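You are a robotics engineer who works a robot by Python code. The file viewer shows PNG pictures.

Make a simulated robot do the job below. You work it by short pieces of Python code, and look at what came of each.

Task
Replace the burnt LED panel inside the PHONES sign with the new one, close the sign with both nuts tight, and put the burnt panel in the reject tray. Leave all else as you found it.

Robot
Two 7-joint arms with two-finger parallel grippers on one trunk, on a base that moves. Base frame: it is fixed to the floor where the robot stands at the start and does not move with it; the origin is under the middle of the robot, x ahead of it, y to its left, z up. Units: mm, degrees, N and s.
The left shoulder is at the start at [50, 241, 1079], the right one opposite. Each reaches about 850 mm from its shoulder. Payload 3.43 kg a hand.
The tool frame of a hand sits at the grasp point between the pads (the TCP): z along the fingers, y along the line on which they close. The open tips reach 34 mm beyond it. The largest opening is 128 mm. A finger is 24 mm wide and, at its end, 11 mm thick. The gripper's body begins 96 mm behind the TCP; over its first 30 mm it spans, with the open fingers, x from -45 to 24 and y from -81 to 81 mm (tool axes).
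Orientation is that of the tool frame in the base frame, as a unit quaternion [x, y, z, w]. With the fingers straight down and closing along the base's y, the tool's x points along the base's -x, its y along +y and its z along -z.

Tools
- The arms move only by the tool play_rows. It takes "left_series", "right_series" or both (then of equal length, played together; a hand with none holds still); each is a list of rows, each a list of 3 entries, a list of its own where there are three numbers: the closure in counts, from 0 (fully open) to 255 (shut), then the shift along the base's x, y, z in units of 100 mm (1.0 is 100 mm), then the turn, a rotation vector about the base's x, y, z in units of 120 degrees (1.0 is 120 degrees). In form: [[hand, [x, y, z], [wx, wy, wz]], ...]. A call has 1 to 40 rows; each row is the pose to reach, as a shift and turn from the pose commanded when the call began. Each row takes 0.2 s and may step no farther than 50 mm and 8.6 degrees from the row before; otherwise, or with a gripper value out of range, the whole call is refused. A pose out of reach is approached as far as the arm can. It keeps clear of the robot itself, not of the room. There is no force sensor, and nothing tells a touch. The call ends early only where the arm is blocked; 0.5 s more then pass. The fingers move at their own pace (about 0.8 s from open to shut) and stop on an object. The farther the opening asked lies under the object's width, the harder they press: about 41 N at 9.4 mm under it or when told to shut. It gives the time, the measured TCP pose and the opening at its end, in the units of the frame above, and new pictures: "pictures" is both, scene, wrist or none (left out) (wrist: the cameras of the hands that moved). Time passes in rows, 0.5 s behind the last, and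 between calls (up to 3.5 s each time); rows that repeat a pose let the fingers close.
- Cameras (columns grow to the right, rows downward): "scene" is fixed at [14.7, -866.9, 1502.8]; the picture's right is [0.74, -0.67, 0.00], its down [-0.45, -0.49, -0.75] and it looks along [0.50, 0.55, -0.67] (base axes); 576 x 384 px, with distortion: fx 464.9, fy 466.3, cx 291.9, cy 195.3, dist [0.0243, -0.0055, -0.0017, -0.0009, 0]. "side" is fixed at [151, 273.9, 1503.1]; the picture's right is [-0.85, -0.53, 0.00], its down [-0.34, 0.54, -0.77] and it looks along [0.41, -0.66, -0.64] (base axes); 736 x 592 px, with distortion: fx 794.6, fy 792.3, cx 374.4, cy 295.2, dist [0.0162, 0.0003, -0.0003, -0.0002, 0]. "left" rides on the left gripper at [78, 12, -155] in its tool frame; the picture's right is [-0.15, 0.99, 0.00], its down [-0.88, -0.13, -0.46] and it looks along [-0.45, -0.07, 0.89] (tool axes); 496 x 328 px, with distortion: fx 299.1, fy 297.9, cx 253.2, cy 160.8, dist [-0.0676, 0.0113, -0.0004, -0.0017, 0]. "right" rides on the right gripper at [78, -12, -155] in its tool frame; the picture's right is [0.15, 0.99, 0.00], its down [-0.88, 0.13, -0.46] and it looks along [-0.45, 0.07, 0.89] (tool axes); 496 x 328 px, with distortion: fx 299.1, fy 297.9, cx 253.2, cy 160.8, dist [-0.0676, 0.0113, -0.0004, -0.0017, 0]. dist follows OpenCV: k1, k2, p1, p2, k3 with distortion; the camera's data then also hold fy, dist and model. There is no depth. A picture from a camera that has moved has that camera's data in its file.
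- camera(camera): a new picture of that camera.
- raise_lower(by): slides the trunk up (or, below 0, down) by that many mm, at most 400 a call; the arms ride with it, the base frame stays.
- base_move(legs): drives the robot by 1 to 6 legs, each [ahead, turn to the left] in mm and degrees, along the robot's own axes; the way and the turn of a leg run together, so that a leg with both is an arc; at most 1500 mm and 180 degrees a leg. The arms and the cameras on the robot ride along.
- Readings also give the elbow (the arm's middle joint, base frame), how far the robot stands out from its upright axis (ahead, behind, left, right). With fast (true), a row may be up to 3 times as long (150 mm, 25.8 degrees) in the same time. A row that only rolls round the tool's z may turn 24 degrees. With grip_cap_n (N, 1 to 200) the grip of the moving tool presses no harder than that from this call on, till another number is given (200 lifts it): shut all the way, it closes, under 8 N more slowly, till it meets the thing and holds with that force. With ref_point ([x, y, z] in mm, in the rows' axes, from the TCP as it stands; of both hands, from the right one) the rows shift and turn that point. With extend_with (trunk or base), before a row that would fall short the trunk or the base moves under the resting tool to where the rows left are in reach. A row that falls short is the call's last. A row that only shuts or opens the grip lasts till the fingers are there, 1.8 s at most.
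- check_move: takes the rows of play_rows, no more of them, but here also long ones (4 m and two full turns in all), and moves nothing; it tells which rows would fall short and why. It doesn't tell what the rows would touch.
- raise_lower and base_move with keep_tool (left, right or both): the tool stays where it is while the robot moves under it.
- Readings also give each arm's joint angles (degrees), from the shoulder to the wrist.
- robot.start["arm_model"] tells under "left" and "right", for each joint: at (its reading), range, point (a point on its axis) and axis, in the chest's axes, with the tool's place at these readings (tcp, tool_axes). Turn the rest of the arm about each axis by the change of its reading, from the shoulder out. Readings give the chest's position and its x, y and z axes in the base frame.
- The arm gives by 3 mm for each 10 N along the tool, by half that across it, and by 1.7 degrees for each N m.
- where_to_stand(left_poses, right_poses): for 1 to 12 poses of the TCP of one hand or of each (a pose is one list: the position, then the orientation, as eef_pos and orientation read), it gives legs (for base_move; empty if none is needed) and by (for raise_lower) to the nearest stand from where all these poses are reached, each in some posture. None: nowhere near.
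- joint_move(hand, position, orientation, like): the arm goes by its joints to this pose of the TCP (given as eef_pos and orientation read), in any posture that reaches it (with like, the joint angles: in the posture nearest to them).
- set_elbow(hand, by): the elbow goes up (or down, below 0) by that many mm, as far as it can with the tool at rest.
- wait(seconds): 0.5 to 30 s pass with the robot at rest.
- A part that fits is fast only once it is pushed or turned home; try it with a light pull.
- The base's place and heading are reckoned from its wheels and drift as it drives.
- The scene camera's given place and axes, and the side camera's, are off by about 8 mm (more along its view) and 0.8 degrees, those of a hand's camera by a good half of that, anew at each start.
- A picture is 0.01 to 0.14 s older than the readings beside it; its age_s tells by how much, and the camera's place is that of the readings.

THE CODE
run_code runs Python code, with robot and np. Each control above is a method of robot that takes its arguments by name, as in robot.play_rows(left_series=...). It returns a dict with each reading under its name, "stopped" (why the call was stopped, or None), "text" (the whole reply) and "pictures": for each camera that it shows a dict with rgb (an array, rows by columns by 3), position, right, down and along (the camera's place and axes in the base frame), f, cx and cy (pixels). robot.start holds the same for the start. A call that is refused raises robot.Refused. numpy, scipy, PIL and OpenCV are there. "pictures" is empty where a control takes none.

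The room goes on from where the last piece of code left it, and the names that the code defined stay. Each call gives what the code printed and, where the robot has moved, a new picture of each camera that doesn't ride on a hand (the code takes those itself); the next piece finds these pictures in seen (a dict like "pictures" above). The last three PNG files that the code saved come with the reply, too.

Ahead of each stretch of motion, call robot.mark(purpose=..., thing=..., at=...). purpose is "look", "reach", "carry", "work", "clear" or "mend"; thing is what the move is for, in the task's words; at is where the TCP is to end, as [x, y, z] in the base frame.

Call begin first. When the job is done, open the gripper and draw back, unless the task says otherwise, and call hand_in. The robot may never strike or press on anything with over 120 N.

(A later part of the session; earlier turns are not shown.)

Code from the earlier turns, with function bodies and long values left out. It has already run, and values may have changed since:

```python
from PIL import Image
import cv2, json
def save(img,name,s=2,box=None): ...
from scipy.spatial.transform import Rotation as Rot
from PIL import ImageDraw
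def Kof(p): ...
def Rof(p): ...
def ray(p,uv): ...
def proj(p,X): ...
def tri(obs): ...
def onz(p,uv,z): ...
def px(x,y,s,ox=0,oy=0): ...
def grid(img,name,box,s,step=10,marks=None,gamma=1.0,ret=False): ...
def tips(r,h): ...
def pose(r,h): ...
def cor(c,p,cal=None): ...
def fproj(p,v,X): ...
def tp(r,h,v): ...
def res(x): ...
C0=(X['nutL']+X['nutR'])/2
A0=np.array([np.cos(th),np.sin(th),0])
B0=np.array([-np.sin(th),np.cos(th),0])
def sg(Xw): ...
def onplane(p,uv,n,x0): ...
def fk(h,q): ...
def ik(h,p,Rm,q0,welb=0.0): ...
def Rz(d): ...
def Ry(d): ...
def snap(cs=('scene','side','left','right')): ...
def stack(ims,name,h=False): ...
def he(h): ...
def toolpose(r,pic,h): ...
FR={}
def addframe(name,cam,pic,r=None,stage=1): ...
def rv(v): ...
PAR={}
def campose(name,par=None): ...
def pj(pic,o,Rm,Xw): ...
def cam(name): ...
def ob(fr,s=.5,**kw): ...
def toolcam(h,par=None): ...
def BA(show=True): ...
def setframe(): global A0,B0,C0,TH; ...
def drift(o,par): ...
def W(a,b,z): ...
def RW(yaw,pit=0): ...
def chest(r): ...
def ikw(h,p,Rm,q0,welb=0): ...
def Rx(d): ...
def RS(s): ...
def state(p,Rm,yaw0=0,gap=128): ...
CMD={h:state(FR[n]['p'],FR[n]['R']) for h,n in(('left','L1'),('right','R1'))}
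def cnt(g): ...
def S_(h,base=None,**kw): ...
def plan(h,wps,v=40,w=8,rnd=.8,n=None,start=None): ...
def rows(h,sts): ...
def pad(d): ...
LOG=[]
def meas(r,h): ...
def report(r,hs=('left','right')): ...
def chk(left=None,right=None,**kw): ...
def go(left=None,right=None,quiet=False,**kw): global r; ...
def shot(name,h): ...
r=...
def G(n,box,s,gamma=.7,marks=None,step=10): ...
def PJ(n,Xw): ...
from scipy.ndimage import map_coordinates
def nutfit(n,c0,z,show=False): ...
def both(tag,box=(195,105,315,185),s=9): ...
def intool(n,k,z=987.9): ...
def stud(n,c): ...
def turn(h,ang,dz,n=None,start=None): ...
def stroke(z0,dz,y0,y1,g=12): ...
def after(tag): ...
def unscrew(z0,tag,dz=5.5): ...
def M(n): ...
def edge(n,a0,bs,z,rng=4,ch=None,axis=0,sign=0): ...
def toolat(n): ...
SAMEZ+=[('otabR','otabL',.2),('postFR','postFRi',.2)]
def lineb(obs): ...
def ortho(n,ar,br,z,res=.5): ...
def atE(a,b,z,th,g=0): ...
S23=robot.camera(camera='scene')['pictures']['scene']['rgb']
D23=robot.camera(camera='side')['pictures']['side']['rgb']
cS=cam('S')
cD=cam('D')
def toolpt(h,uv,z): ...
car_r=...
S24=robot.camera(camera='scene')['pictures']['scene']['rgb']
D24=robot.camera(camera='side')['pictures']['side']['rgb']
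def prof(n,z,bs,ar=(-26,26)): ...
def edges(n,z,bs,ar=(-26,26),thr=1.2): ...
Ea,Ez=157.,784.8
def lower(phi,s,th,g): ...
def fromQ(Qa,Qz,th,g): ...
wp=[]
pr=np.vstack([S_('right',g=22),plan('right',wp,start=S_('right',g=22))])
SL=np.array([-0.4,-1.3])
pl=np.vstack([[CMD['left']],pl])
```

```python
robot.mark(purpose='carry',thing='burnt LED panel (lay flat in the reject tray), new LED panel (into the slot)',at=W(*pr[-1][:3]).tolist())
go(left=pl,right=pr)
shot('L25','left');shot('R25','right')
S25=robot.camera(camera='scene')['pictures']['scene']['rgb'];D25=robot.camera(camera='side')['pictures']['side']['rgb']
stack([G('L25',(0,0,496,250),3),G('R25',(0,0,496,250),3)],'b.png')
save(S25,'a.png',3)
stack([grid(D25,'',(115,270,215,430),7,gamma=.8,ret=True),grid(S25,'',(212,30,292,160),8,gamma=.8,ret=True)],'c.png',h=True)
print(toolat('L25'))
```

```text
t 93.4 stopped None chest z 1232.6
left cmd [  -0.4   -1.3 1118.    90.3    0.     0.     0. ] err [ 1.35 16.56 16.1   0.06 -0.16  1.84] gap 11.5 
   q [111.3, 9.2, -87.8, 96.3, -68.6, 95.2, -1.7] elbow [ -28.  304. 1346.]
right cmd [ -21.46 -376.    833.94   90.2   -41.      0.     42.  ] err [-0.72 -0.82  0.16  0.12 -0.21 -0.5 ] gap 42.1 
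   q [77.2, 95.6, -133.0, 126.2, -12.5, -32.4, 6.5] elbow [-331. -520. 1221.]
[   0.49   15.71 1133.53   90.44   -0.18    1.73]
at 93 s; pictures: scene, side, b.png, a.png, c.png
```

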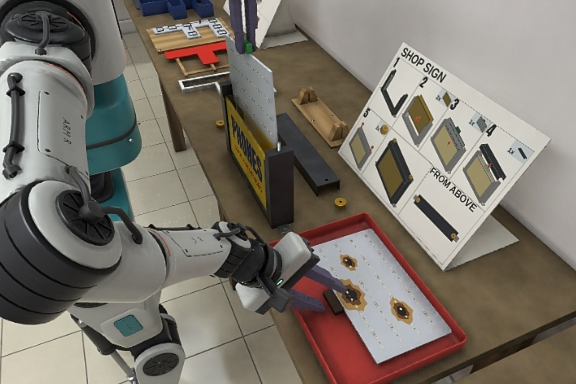

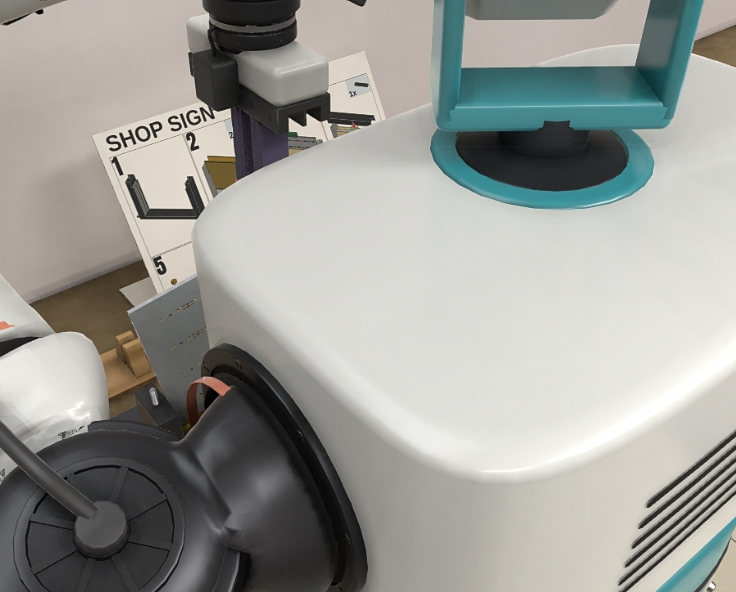

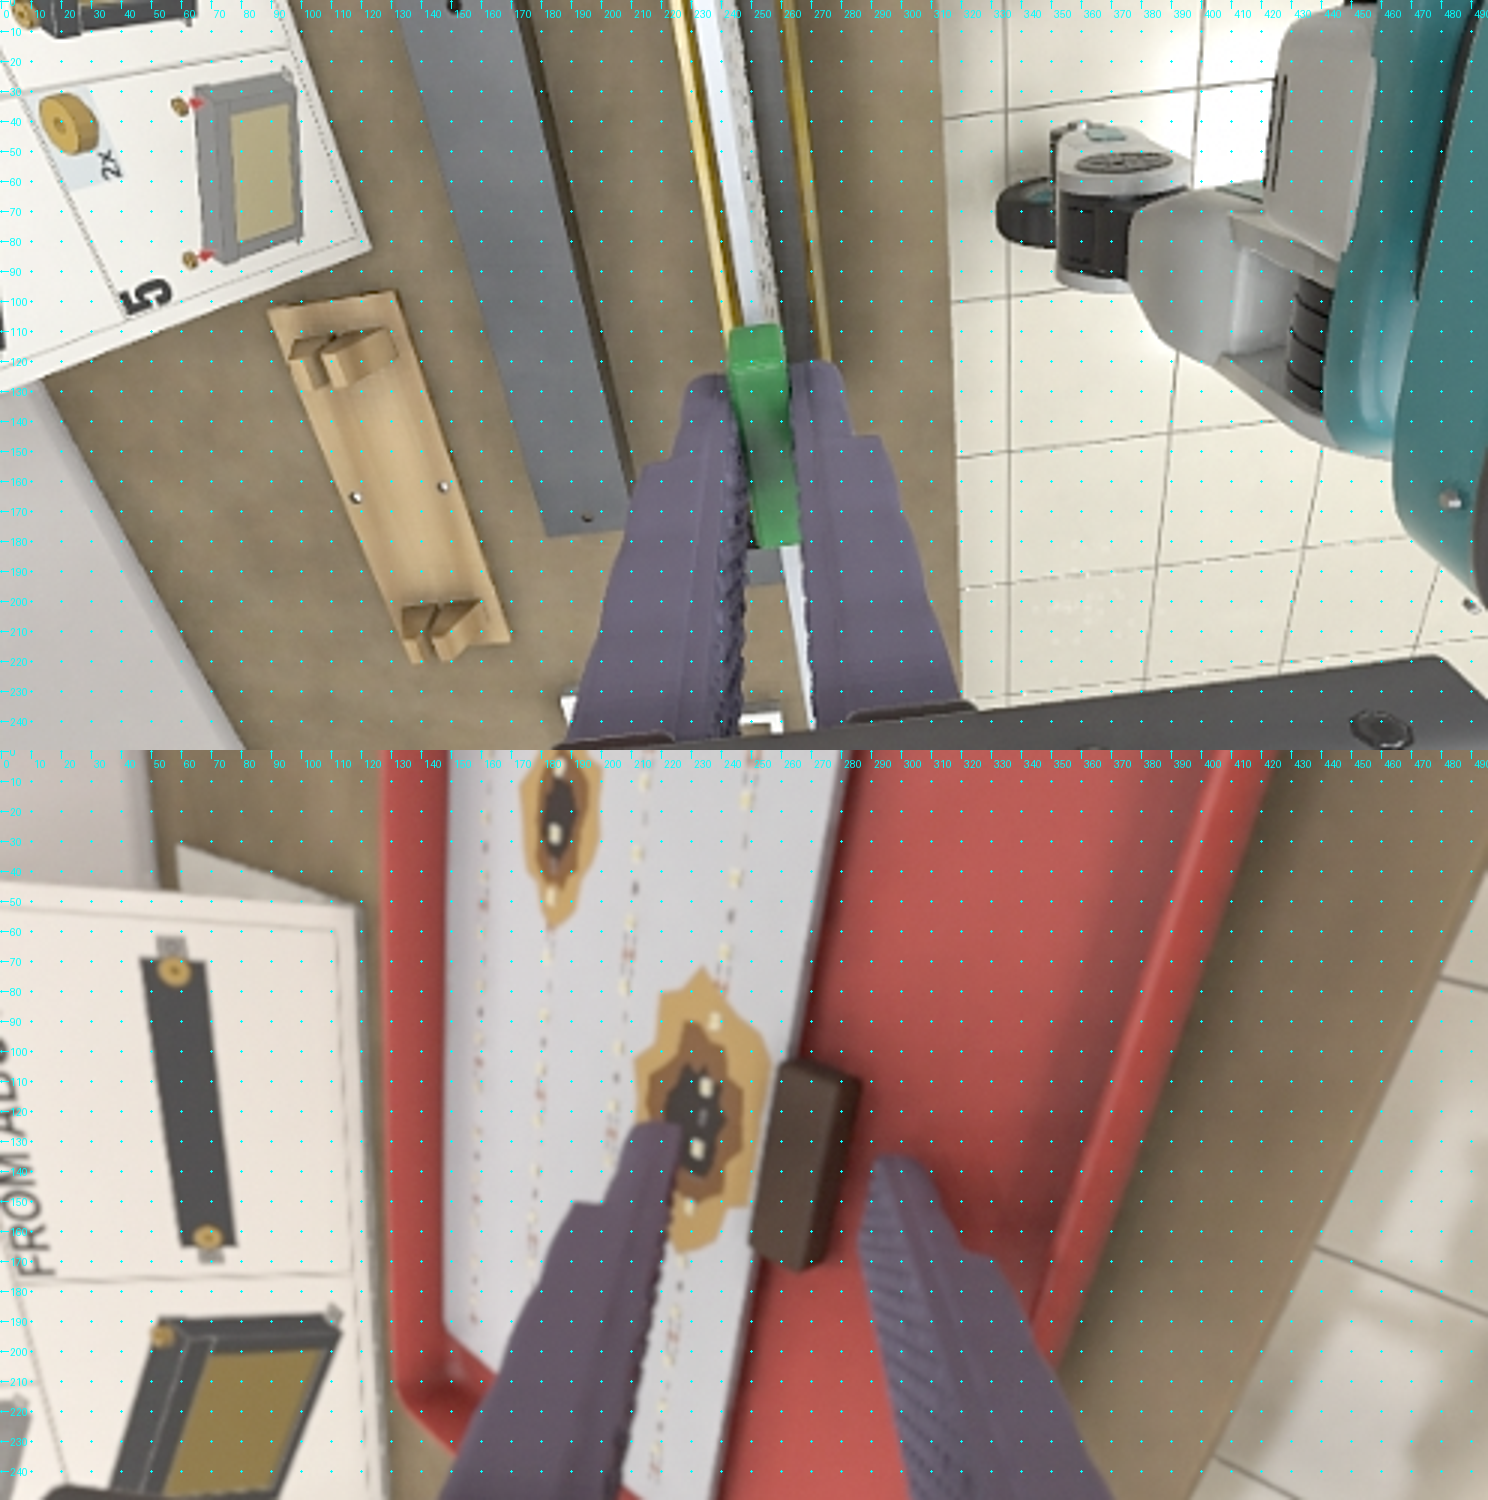

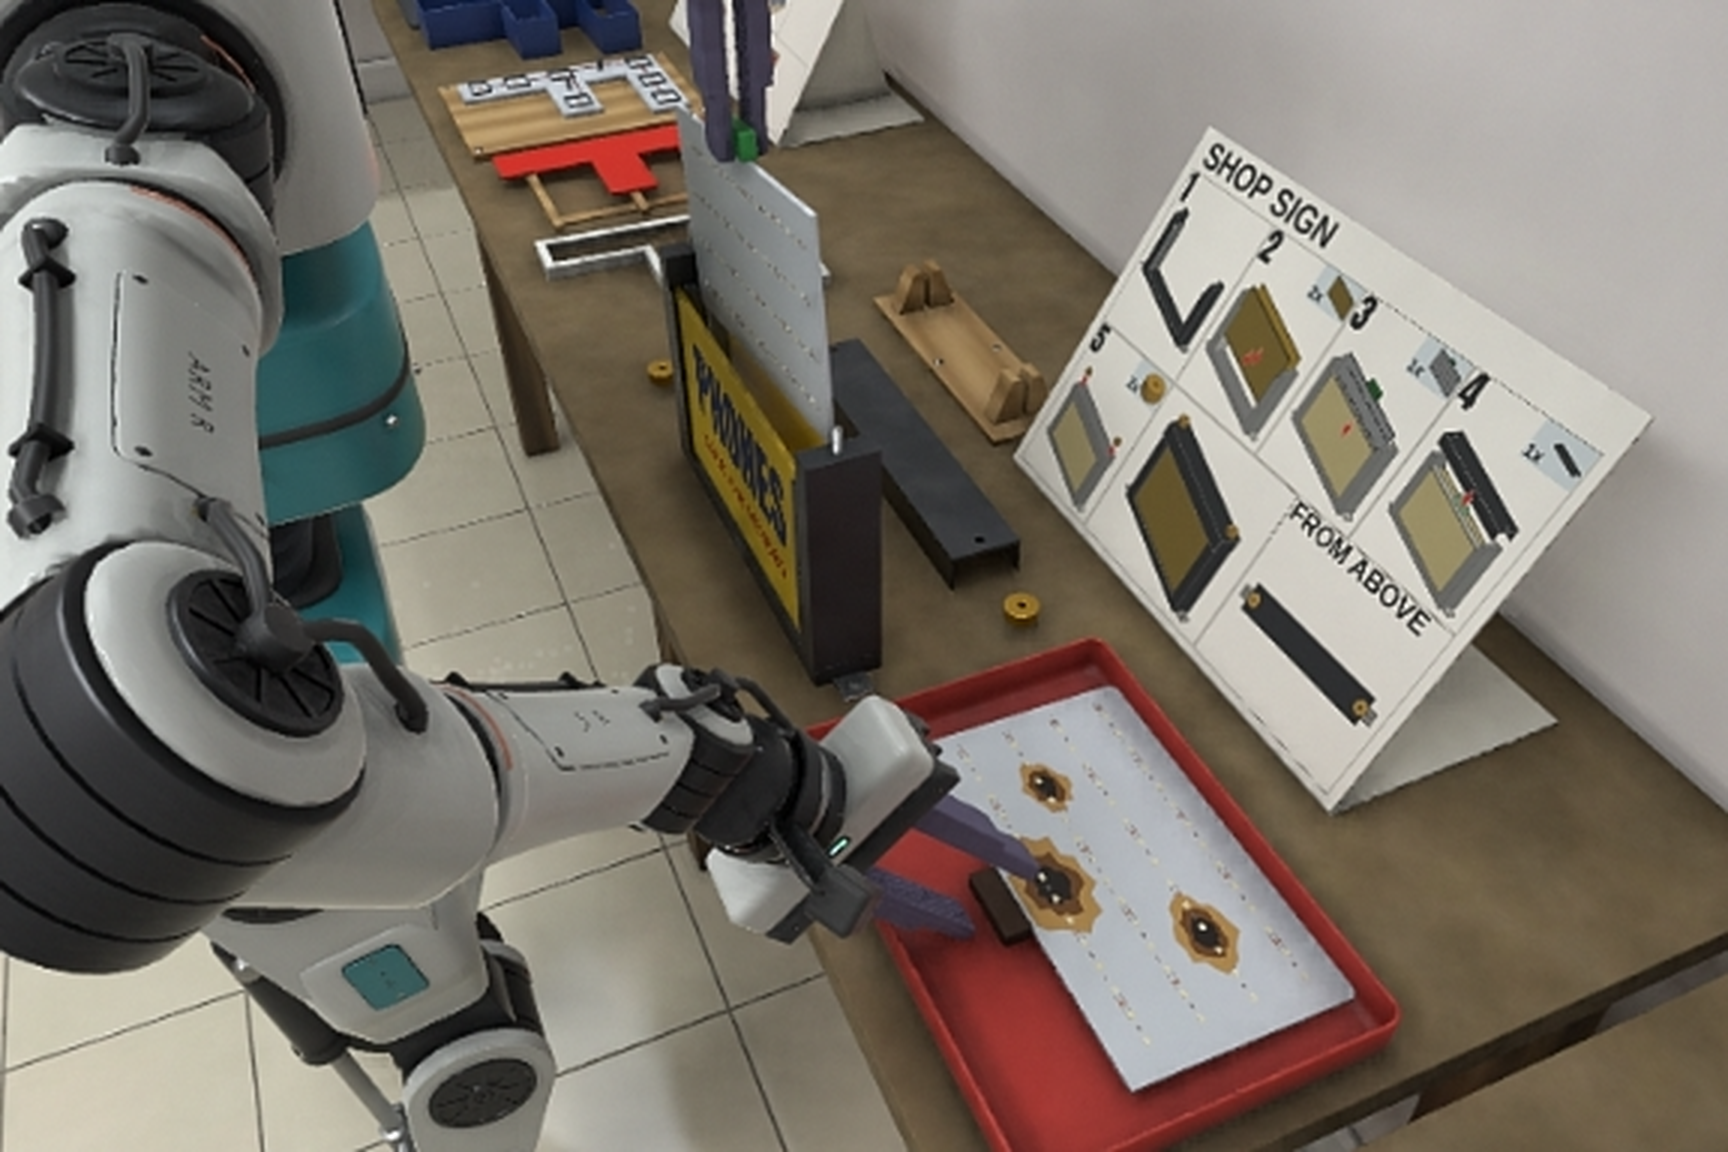

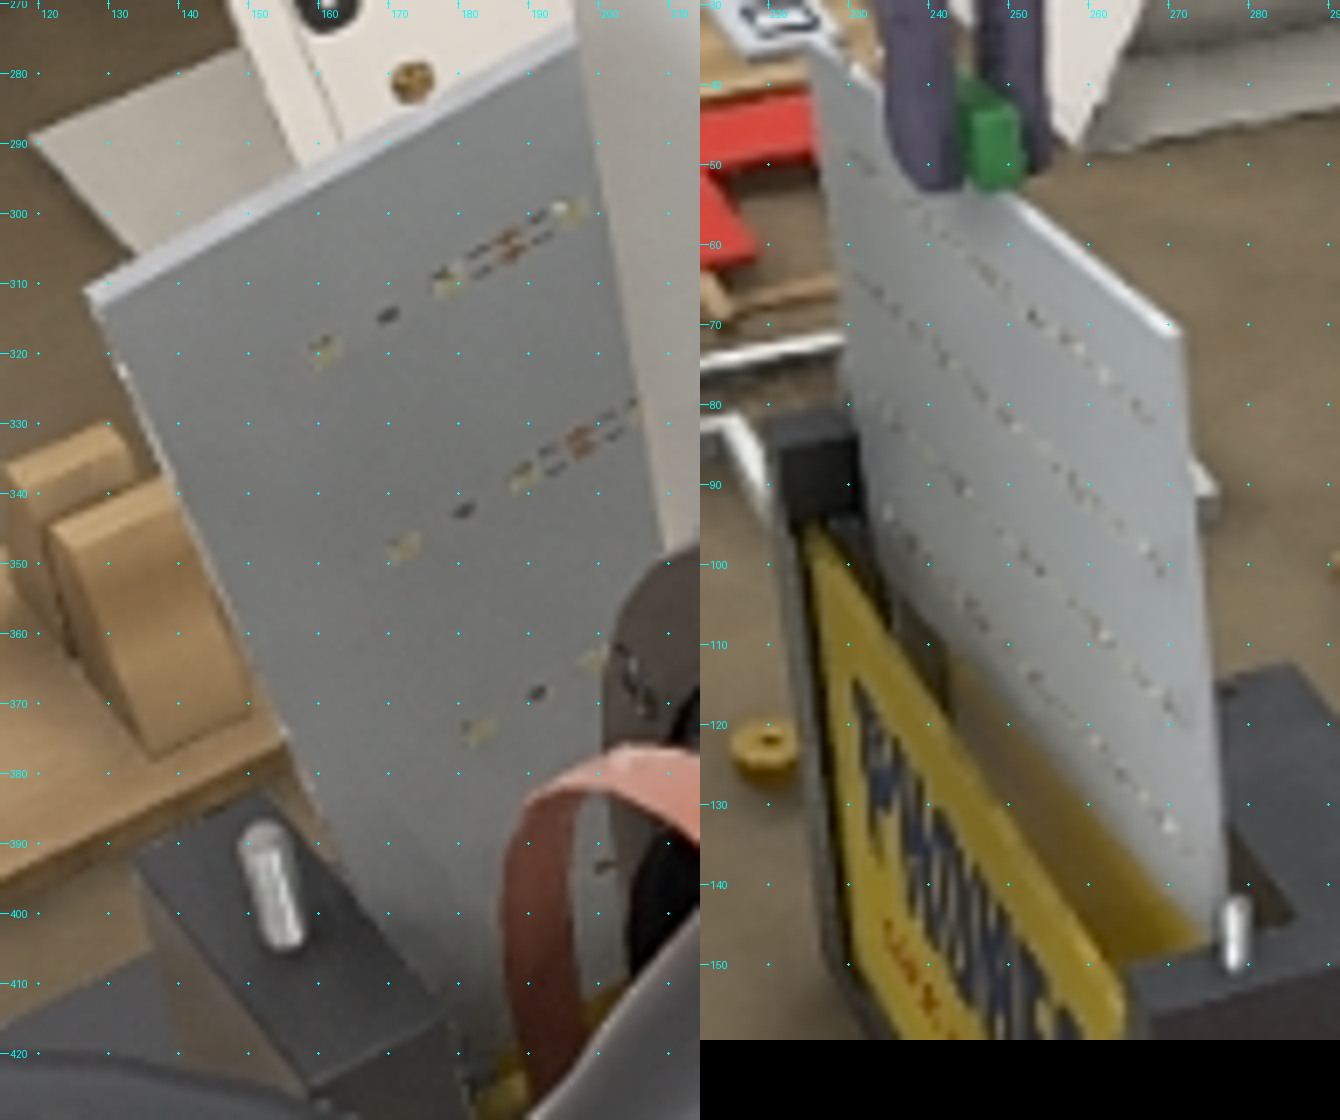

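```python
for c,x in LOG[-3:]: print(x['time'],sg(x['chest position']),np.round(Rot.from_matrix(Rz(-TH)@np.array(x['chest axes']).T).as_euler('xyz',degrees=True),2),x['trunk travel left (down, up)'],x['robot x, y, heading'])
print(r['text'])
for nme,cc,uv in[('TL',cD,(126.8,311)),('top2',cD,(196,275)),('left edge',cD,(150,365)),('left edge',cD,(170,401.5)),('TR',cS,(271,71.3)),('redge',cS,(276.7,140)),('TL',cS,(226,35.5))]:
    print(nme,sg(onplane(cc,uv,A0,W(-0.3,0,0))))
print('S24 TR',sg(onplane(cS,(274.5,67.3),A0,W(-0.3,0,0))),'S23 TR',sg(onplane(cS,(274.5,55.2),A0,W(-0.3,0,0))))
print('tab in tool',toolpt('left',(251.5,119.5),22),toolpt('left',(260.5,181.5),22))
stack([grid(x,'',(258,120,292,165),18,5,gamma=.7,ret=True) for x in(S23,S24,S25)],'a.png',h=True)
```

```text
84.2 [-364.47   29.96 1230.8 ] [-0.    0.01  0.16] [-402.0, -1.0] [196.7, -37.4, -19.8]
89.3 [-364.44   29.87 1230.5 ] [0.01 0.01 0.16] [-402.0, -1.0] [196.7, -37.4, -19.8]
93.4 [-366.34   33.65 1232.6 ] [-0.28 -0.11  0.17] [-402.0, -1.0] [196.8, -37.4, -19.8]
time: 93.4
left_eef_pos: [539.3, -173.1, 1134.1]
left_orientation: [-0.577, 0.817, 0.008, 0.014]
left_finger_gap: 11.5
left_joint angles: [111.3, 9.2, -87.8, 96.3, -68.6, 95.2, -1.7]
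left_elbow: [610.4, 107.8, 1345.7]
right_eef_pos: [384.1, -533.9, 834.1]
right_orientation: [-0.541, 0.764, -0.291, 0.198]
right_finger_gap: 42.1
right_joint angles: [77.2, 95.6, -133.0, 126.2, -12.5, -32.4, 6.5]
right_elbow: [44.8, -563.7, 1221.3]
left joints allow a turn about the tool's z of: [170.0, -220.0]
right joints allow a turn about the tool's z of: [170.0, -180.0]
trunk travel left (down, up): [-402.0, -1.0]
robot x, y, heading: [196.8, -37.4, -19.8]
stands out: [430.0, 280.0, 324.0, 610.0]
chest position: [200.2, -30.8, 1232.6]
chest axes: [[0.9413, -0.3376, 0.002], [0.3377, 0.9413, -0.0048], [-0.0002, 0.0052, 1.0]]
TL [  -0.3   150.92 1080.55]
top2 [  -0.3    87.29 1087.46]
left edge [  -0.3   142.64 1014.96]
left edge [ -0.3  132.44 962.59]
TR [  -0.3  -120.17 1117.77]
redge [  -0.3  -136.6   987.85]
TL [  -0.3   147.07 1076.49]
S24 TR [  -0.3  -137.37 1132.82] S23 TR [  -0.3  -139.15 1154.49]
tab in tool [18.28  0.1  22.  ] [-27.92  -0.1   22.  ]
at 93 s; pictures: a.png
```

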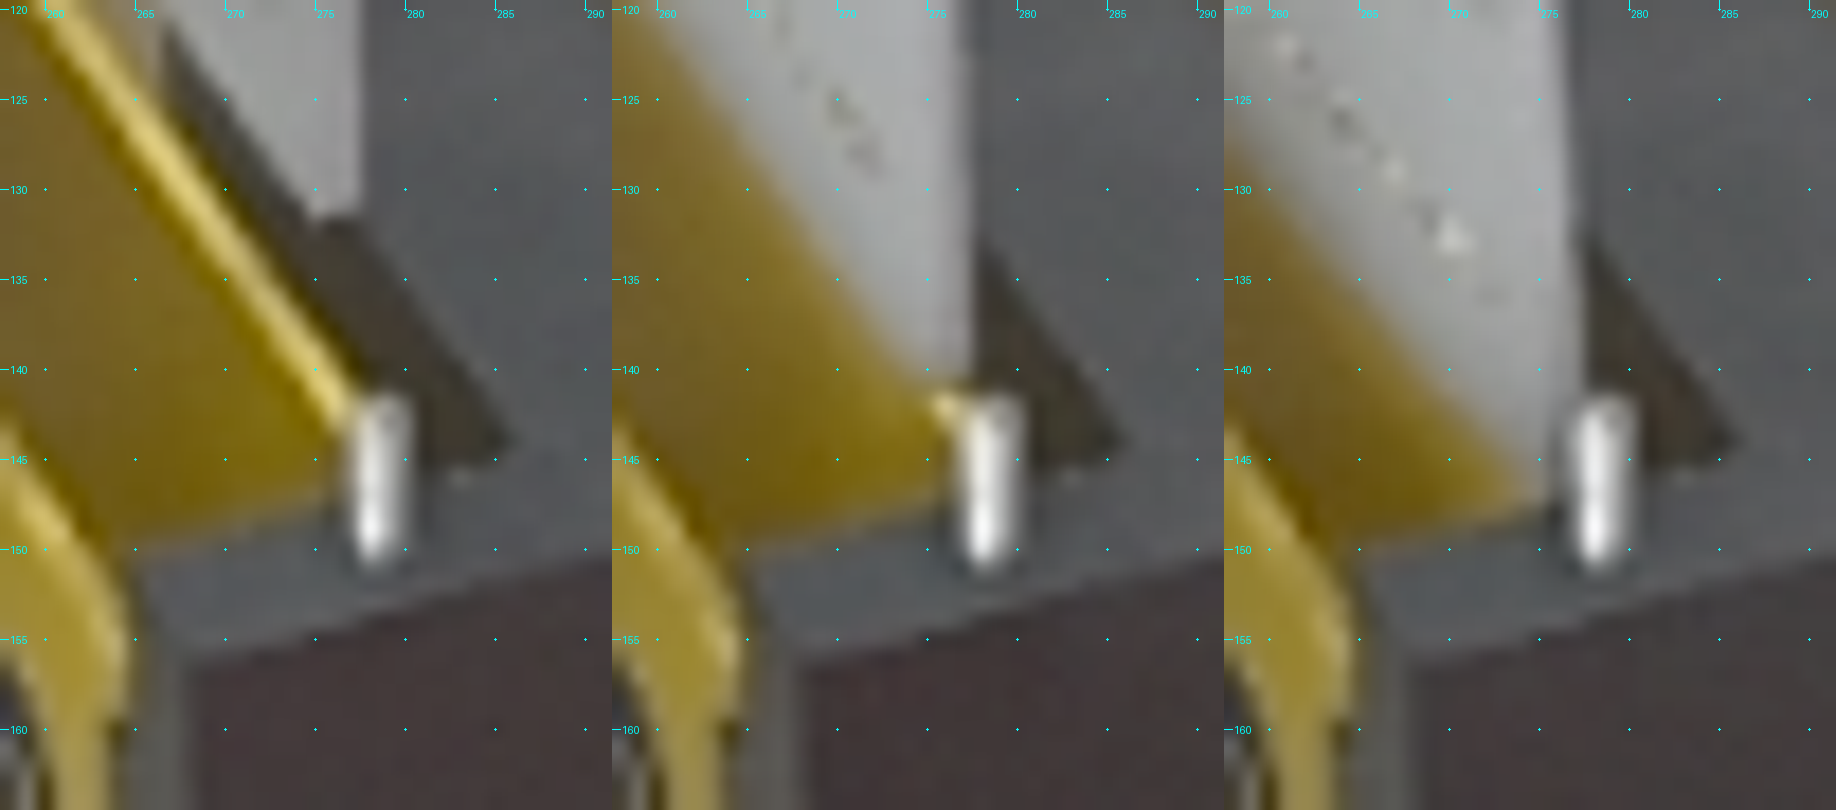

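```python
robot.mark(purpose='mend',thing='new LED panel (free its corner from the post)',at=W(-0.4,14.5,1139).tolist())
go(left=plan('left',[(S_('left',b=13.5,z=1132,lean=1.7),7),(S_('left',b=14.3,z=1139,lean=1.7),4)]))
shot('L26','left');print(toolat('L26'),sg(r['chest position']))
def fixed(tag):
    global Sx,Dx
    Sx=robot.camera(camera='scene')['pictures']['scene']['rgb'];Dx=robot.camera(camera='side')['pictures']['side']['rgb']
    PIC[tag]=(Sx,Dx)
PIC={};fixed('26')
stack([grid(Dx,'',(115,270,215,430),7,gamma=.8,ret=True),grid(Sx,'',(212,30,292,160),8,gamma=.8,ret=True)],'c.png',h=True)
stack([G('L26',(215,0,290,250),5)],'b.png')
```

```text
t 95.9 stopped None chest z 1232.8
left cmd [  -0.4   14.3 1139.    90.3    0.     1.7    0. ] err [ 0.09  0.93  3.1  -0.19  0.18  0.24] gap 11.5 
   q [112.0, 9.9, -87.1, 96.4, -67.6, 95.8, -2.1] elbow [ -31.  306. 1348.]
[  -0.23   15.29 1141.7    90.15    0.18    1.88] [-365.65   29.11 1232.8 ]
at 96 s; pictures: scene, side, c.png, b.png
```

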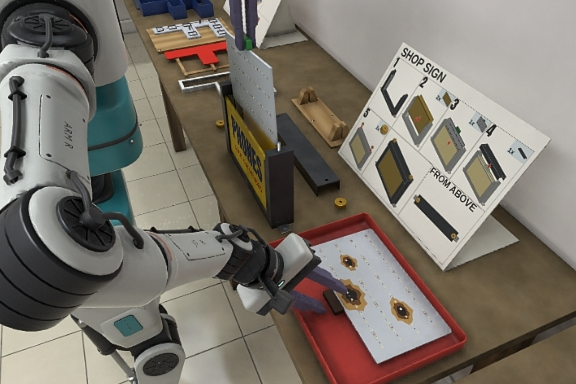

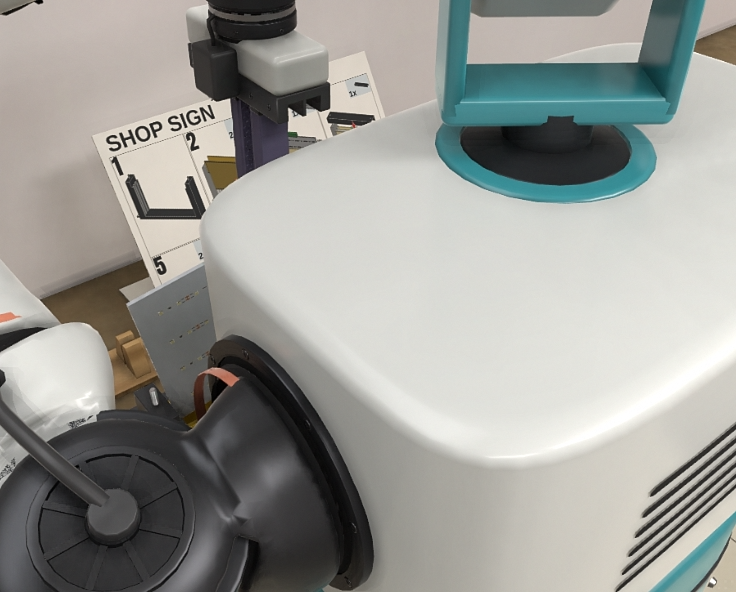

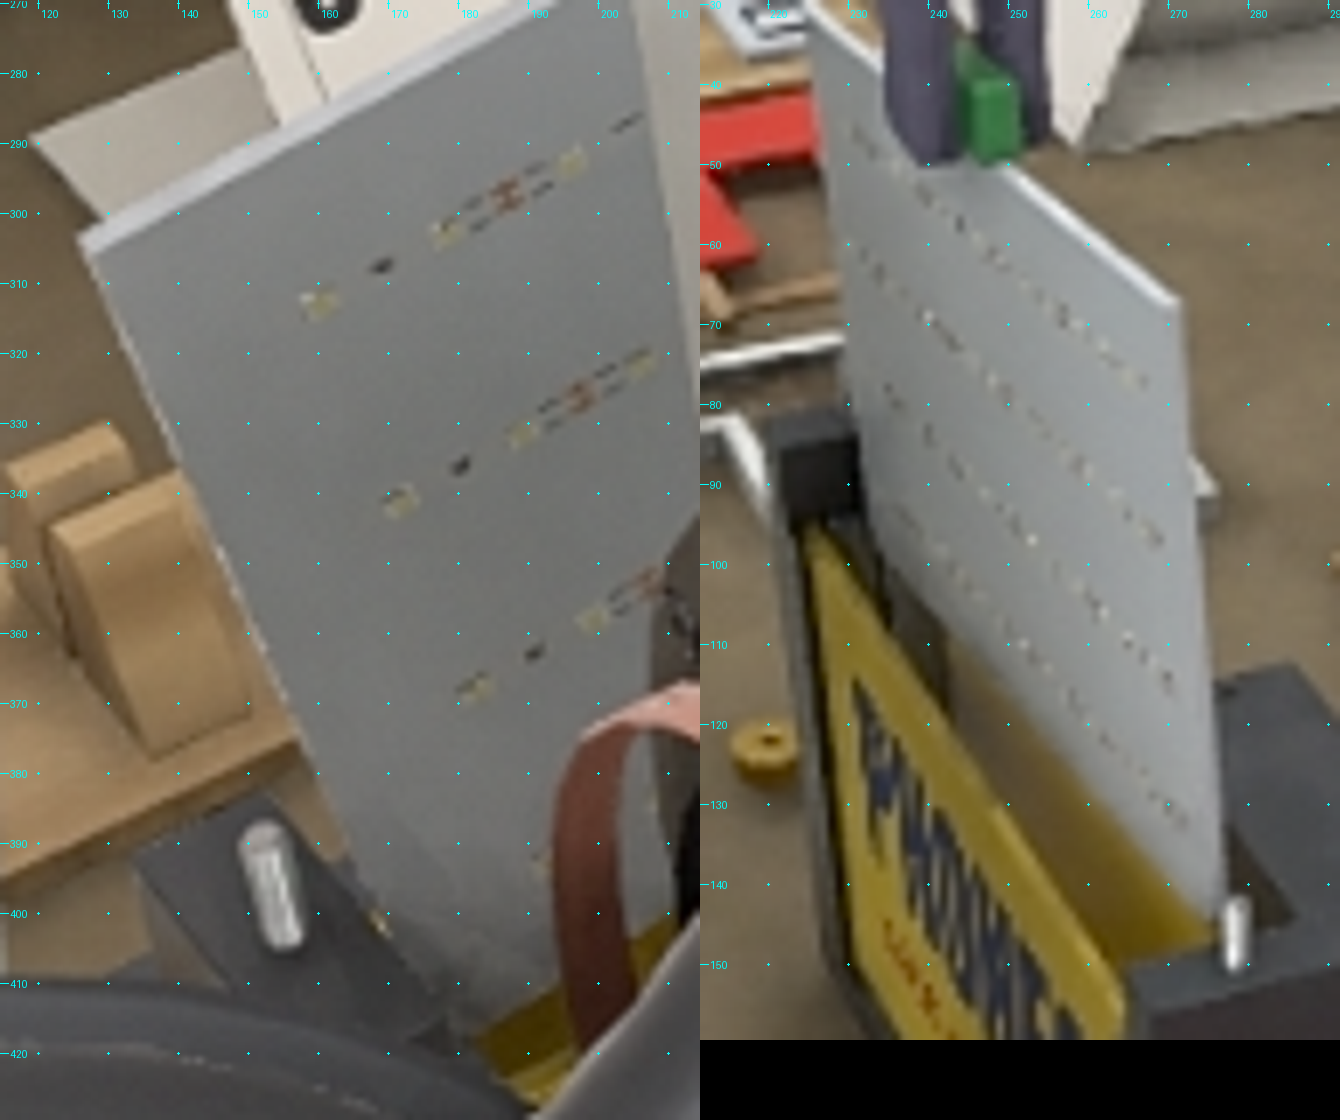

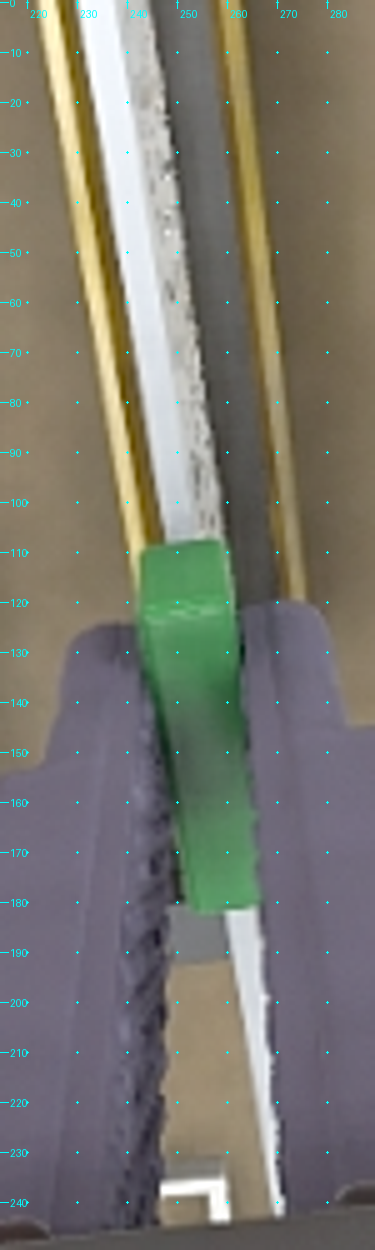

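```python
s0=CMD['right'];pr=plan('right',[(S_('right',da=-24,dz=32),18),S_('right',a=20,b=-330,z=960,pit=-22,g=40),S_('right',a=135,b=-200,z=1030,pit=0,yaw=92,g=40)],v=32,w=6)
chk(right=pr)
robot.mark(purpose='clear',thing='burnt LED panel',at=W(135,-200,1030).tolist())
go(right=pr);report(r,('left',))
shot('R27','right');shot('L27','left');fixed('27')
stack([G('R27',(0,0,496,260),3)],'b.png')
stack([G('R27',(370,110,496,250),9)],'a.png')
```

```text
every row is in reach
t 99.9 stopped None chest z 1228.5
right cmd [ 135. -200. 1030.   92.    0.    0.   40.] err [-1.24 -1.8  -0.1   0.08 -0.06  0.09] gap 40.9 
   q [87.1, 43.8, -79.1, 92.7, 88.2, -98.8, -43.2] elbow [ -79. -410. 1222.]
t 99.9 stopped None chest z 1228.5
left cmd [  -0.4   14.3 1139.    90.3    0.     1.7    0. ] err [ 1.09  0.23  0.7  -0.19  0.18  0.24] gap 11.5 
   q [112.3, 9.8, -86.9, 96.0, -67.3, 96.2, -2.3] elbow [ -31.  306. 1344.]
at 100 s; pictures: scene, side, b.png, a.png
```

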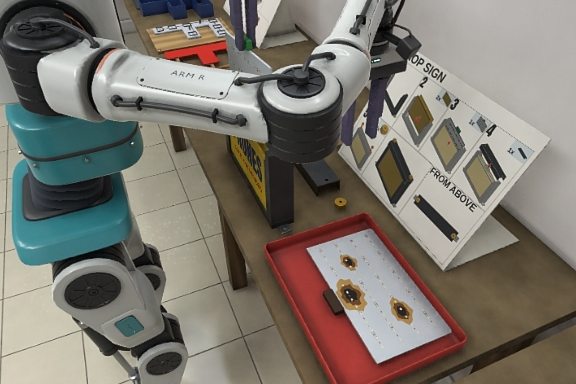

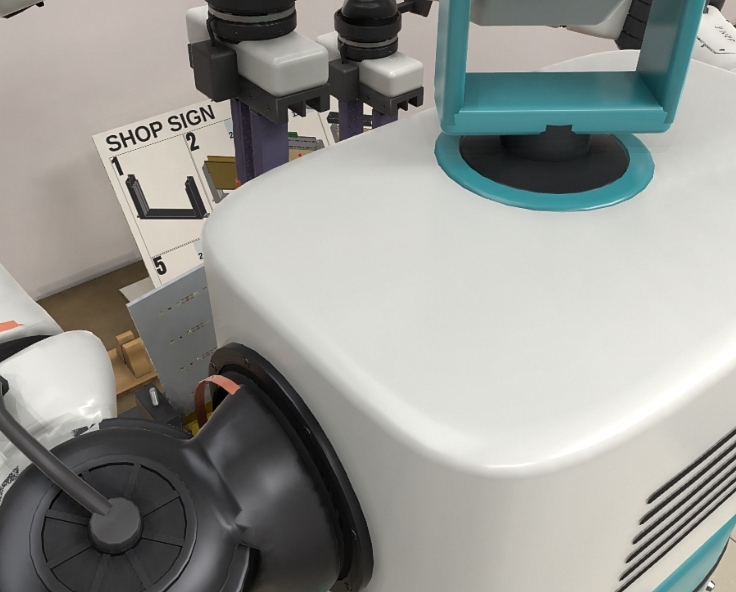

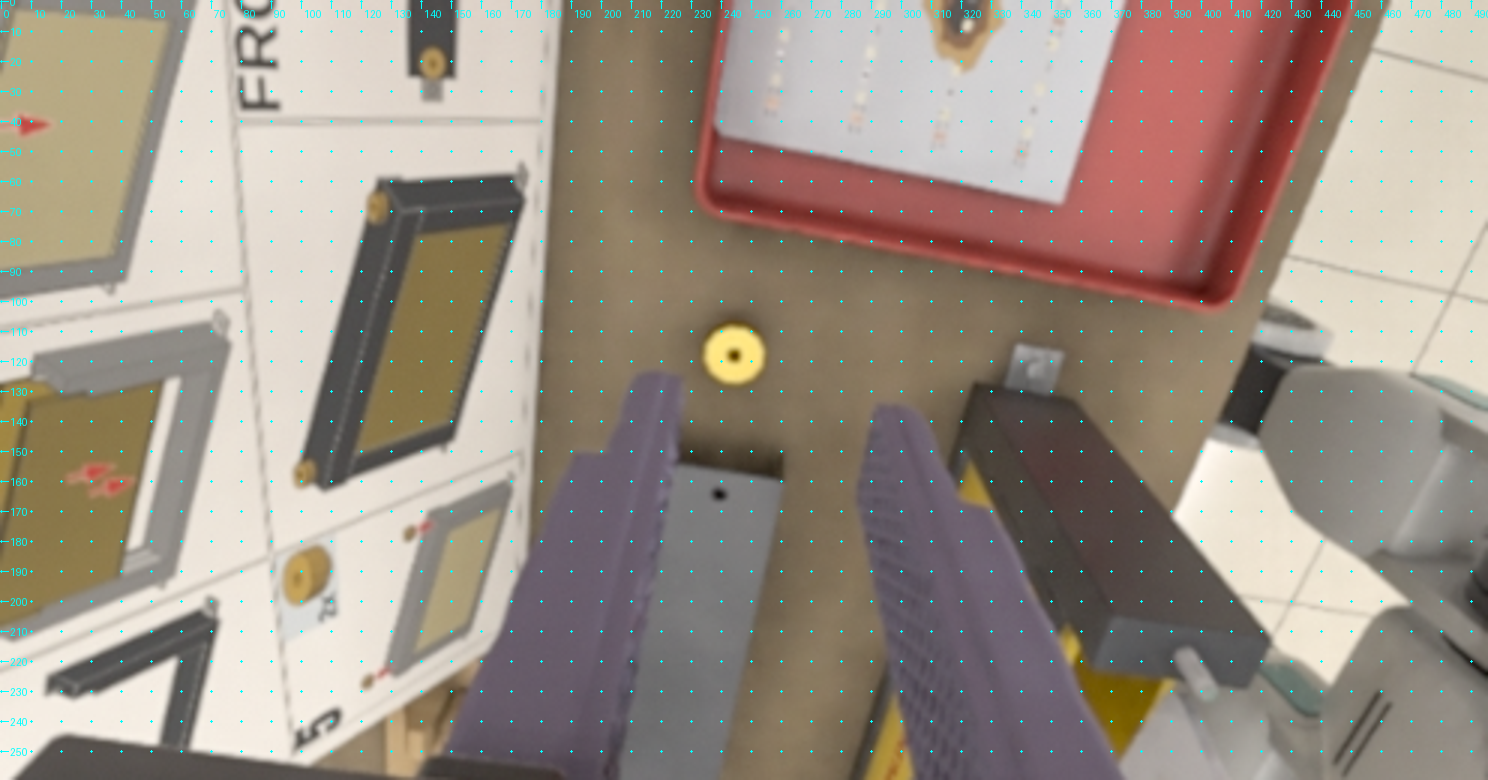

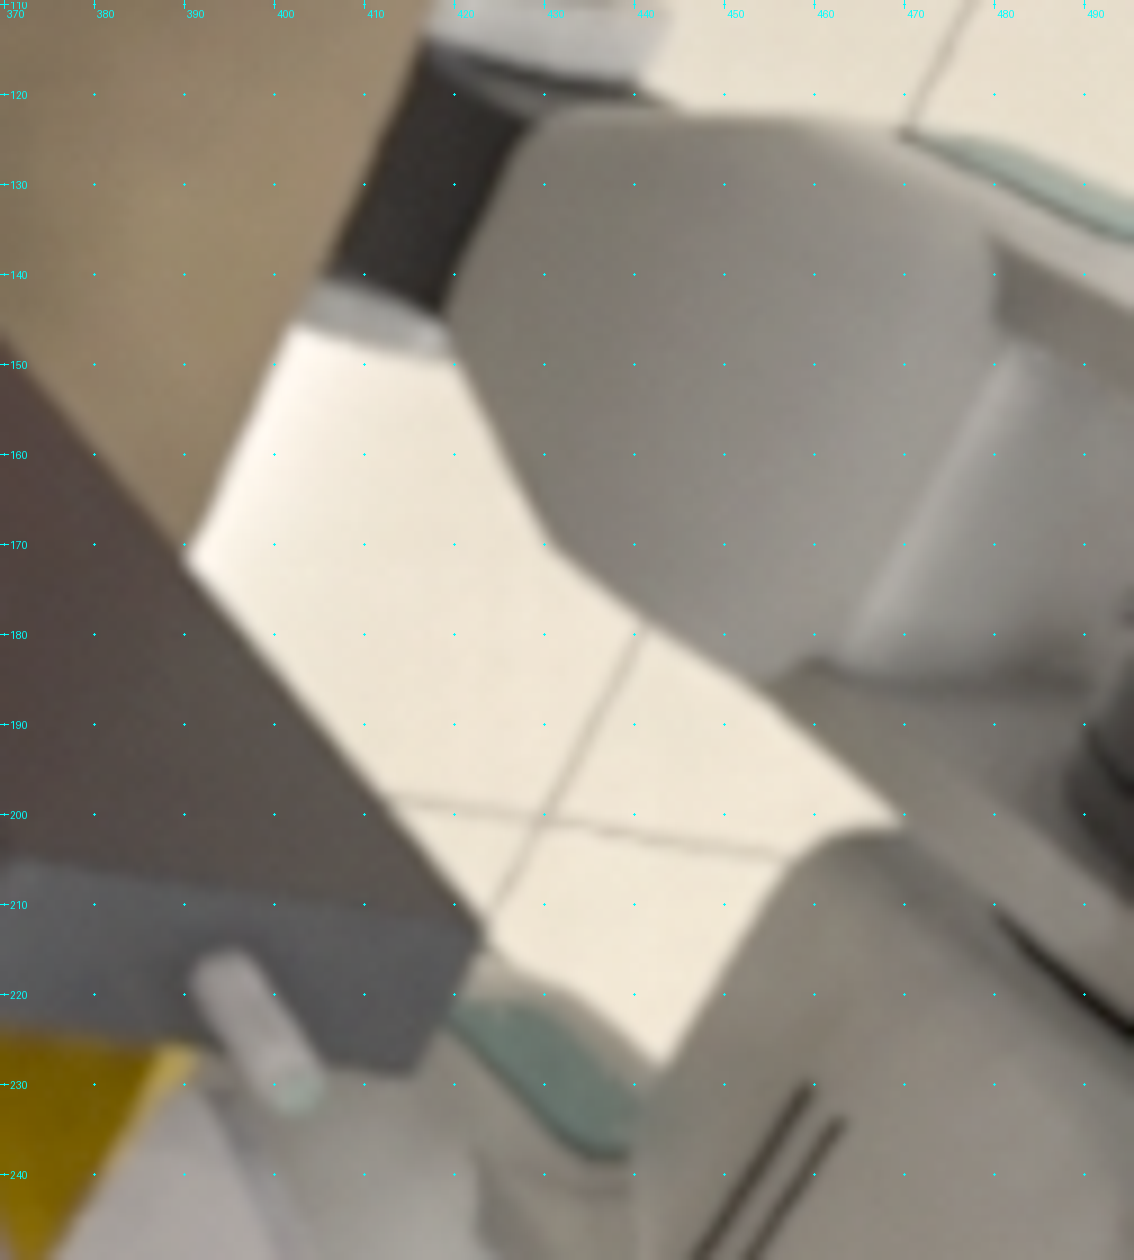

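```python
ob('R27',.5,nutRT=(244.2,118),botBR=(324.7,127.3),footR=(344.3,122.4),postFR=(423.7,213),postFRi=(415.3,229.2),studR=(401.8,229.8));FR['R27']['k']=1.6
ob('R27',.6,postBRi=(364.3,222.3));ob('R18',.6,postBRi=(225,113));SAMEZ.append(('postBRi','postFR',.2))
ob('D',.5,postBL=(133,391),postBLi=(152,382.2));SAMEZ+=[('postBL','postFR',.2),('postBLi','postFR',.2)];PAR['postBL']=W(25,155,969);PAR['postBLi']=W(25,135,969)
BA(False)
for k in('postFR','postFRi','postBRi','postBL','postBLi','studR','nutL','nutR'):print(k,sg(PAR[k]))
def rect(n,img,a,br,zr,res=.1,gamma=.8,lines=()):
    zz=np.arange(zr[1],zr[0],-res);bb=np.arange(br[1],br[0],-res);Zg,Bg=np.meshgrid(zz,bb,indexing='ij')
    Xw=C0+a*A0+Bg.reshape(-1,1)*B0+Zg.reshape(-1,1)*np.array([0,0,1]);uv=PJ(n,Xw).reshape(len(zz),len(bb),2).astype(np.float32)
    im=Image.fromarray(cv2.remap((255*(img/255.)**gamma).astype(np.uint8),uv[...,0],uv[...,1],cv2.INTER_CUBIC));d=ImageDraw.Draw(im);stp=5 if res<.2 else 10
    for z in np.arange(np.ceil(zr[0]/stp)*stp,zr[1],stp):
        y=(zr[1]-z)/res;d.text((2,y-5),'%d'%z,fill=(0,255,255))
        for b in np.arange(np.ceil(br[0]/stp)*stp,br[1],stp):
            x=(br[1]-b)/res;d.point([(x,y),(x+1,y),(x-1,y),(x,y+1),(x,y-1)],fill=(0,255,255))
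    for b in np.arange(np.ceil(br[0]/stp)*stp,br[1],stp): d.text(((br[1]-b)/res-10,2),'%d'%b,fill=(0,255,255))
    for l in lines: d.line([((br[1]-b)/res,(zr[1]-z)/res) for b,z in l],fill=(255,0,255))
    return im
PR=[[(-154,969.3),(-134.6,969.3),(-134.6,946)]];PL=[[(155,969.3),(135.8,969.3),(135.8,946)]]
for bs in(np.arange(-65,-40,2),np.arange(-25,0,2)):
    print('z946',edges('L27',946,bs,thr=4));print('bottom',edges('L27',975-0.137*(bs.mean()+135),bs,(-8,8),thr=4))
stack([rect('R27',FR['R27']['pic']['rgb'],2,(-160,-90),(950,1030),lines=PR),rect('D',Dx,2,(100,160),(930,1010),lines=PL)],'a.png',h=True)
stack([rect('D',Dx,2,(60,170),(930,1120),.2,lines=PL),rect('D',D24,2.5,(60,170),(950,1140),.2,lines=PL),rect('D',D23,2.5,(60,170),(975,1165),.2,lines=PL)],'b.png',h=True)
```

```text
postFR [ -25.07 -154.38  970.  ]
postFRi [ -25.61 -135.08  969.98]
postBRi [  24.83 -134.96  970.03]
postBL [ 25.29 155.18 970.  ]
postBLi [ 25.   136.51 970.  ]
studR [   0.04 -144.3   986.71]
nutL [ -1.08 145.61 989.96]
nutR [  -0.01 -144.34  989.95]
z946 [(np.float64(-21.3), 8.6), (np.float64(-17.5), -9.4), (np.float64(-2.6), 20.4), (np.float64(4.4), 10.7), (np.float64(12.2), -30.2), (np.float64(16.5), 23.1), (np.float64(20.2), -22.7)]
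bottom [(np.float64(-2.9), 21.3), (np.float64(3.8), 11.1)]
z946 [(np.float64(-21.3), 10.6), (np.float64(-17.5), -8.2), (np.float64(-2.6), 16.4), (np.float64(4.2), 9.2), (np.float64(11.8), -27.3), (np.float64(16.5), 19.2), (np.float64(20.2), -18.6)]
bottom [(np.float64(-2.8), 17.2), (np.float64(3.8), 9.3)]
at 100 s; pictures: a.png, b.png
```

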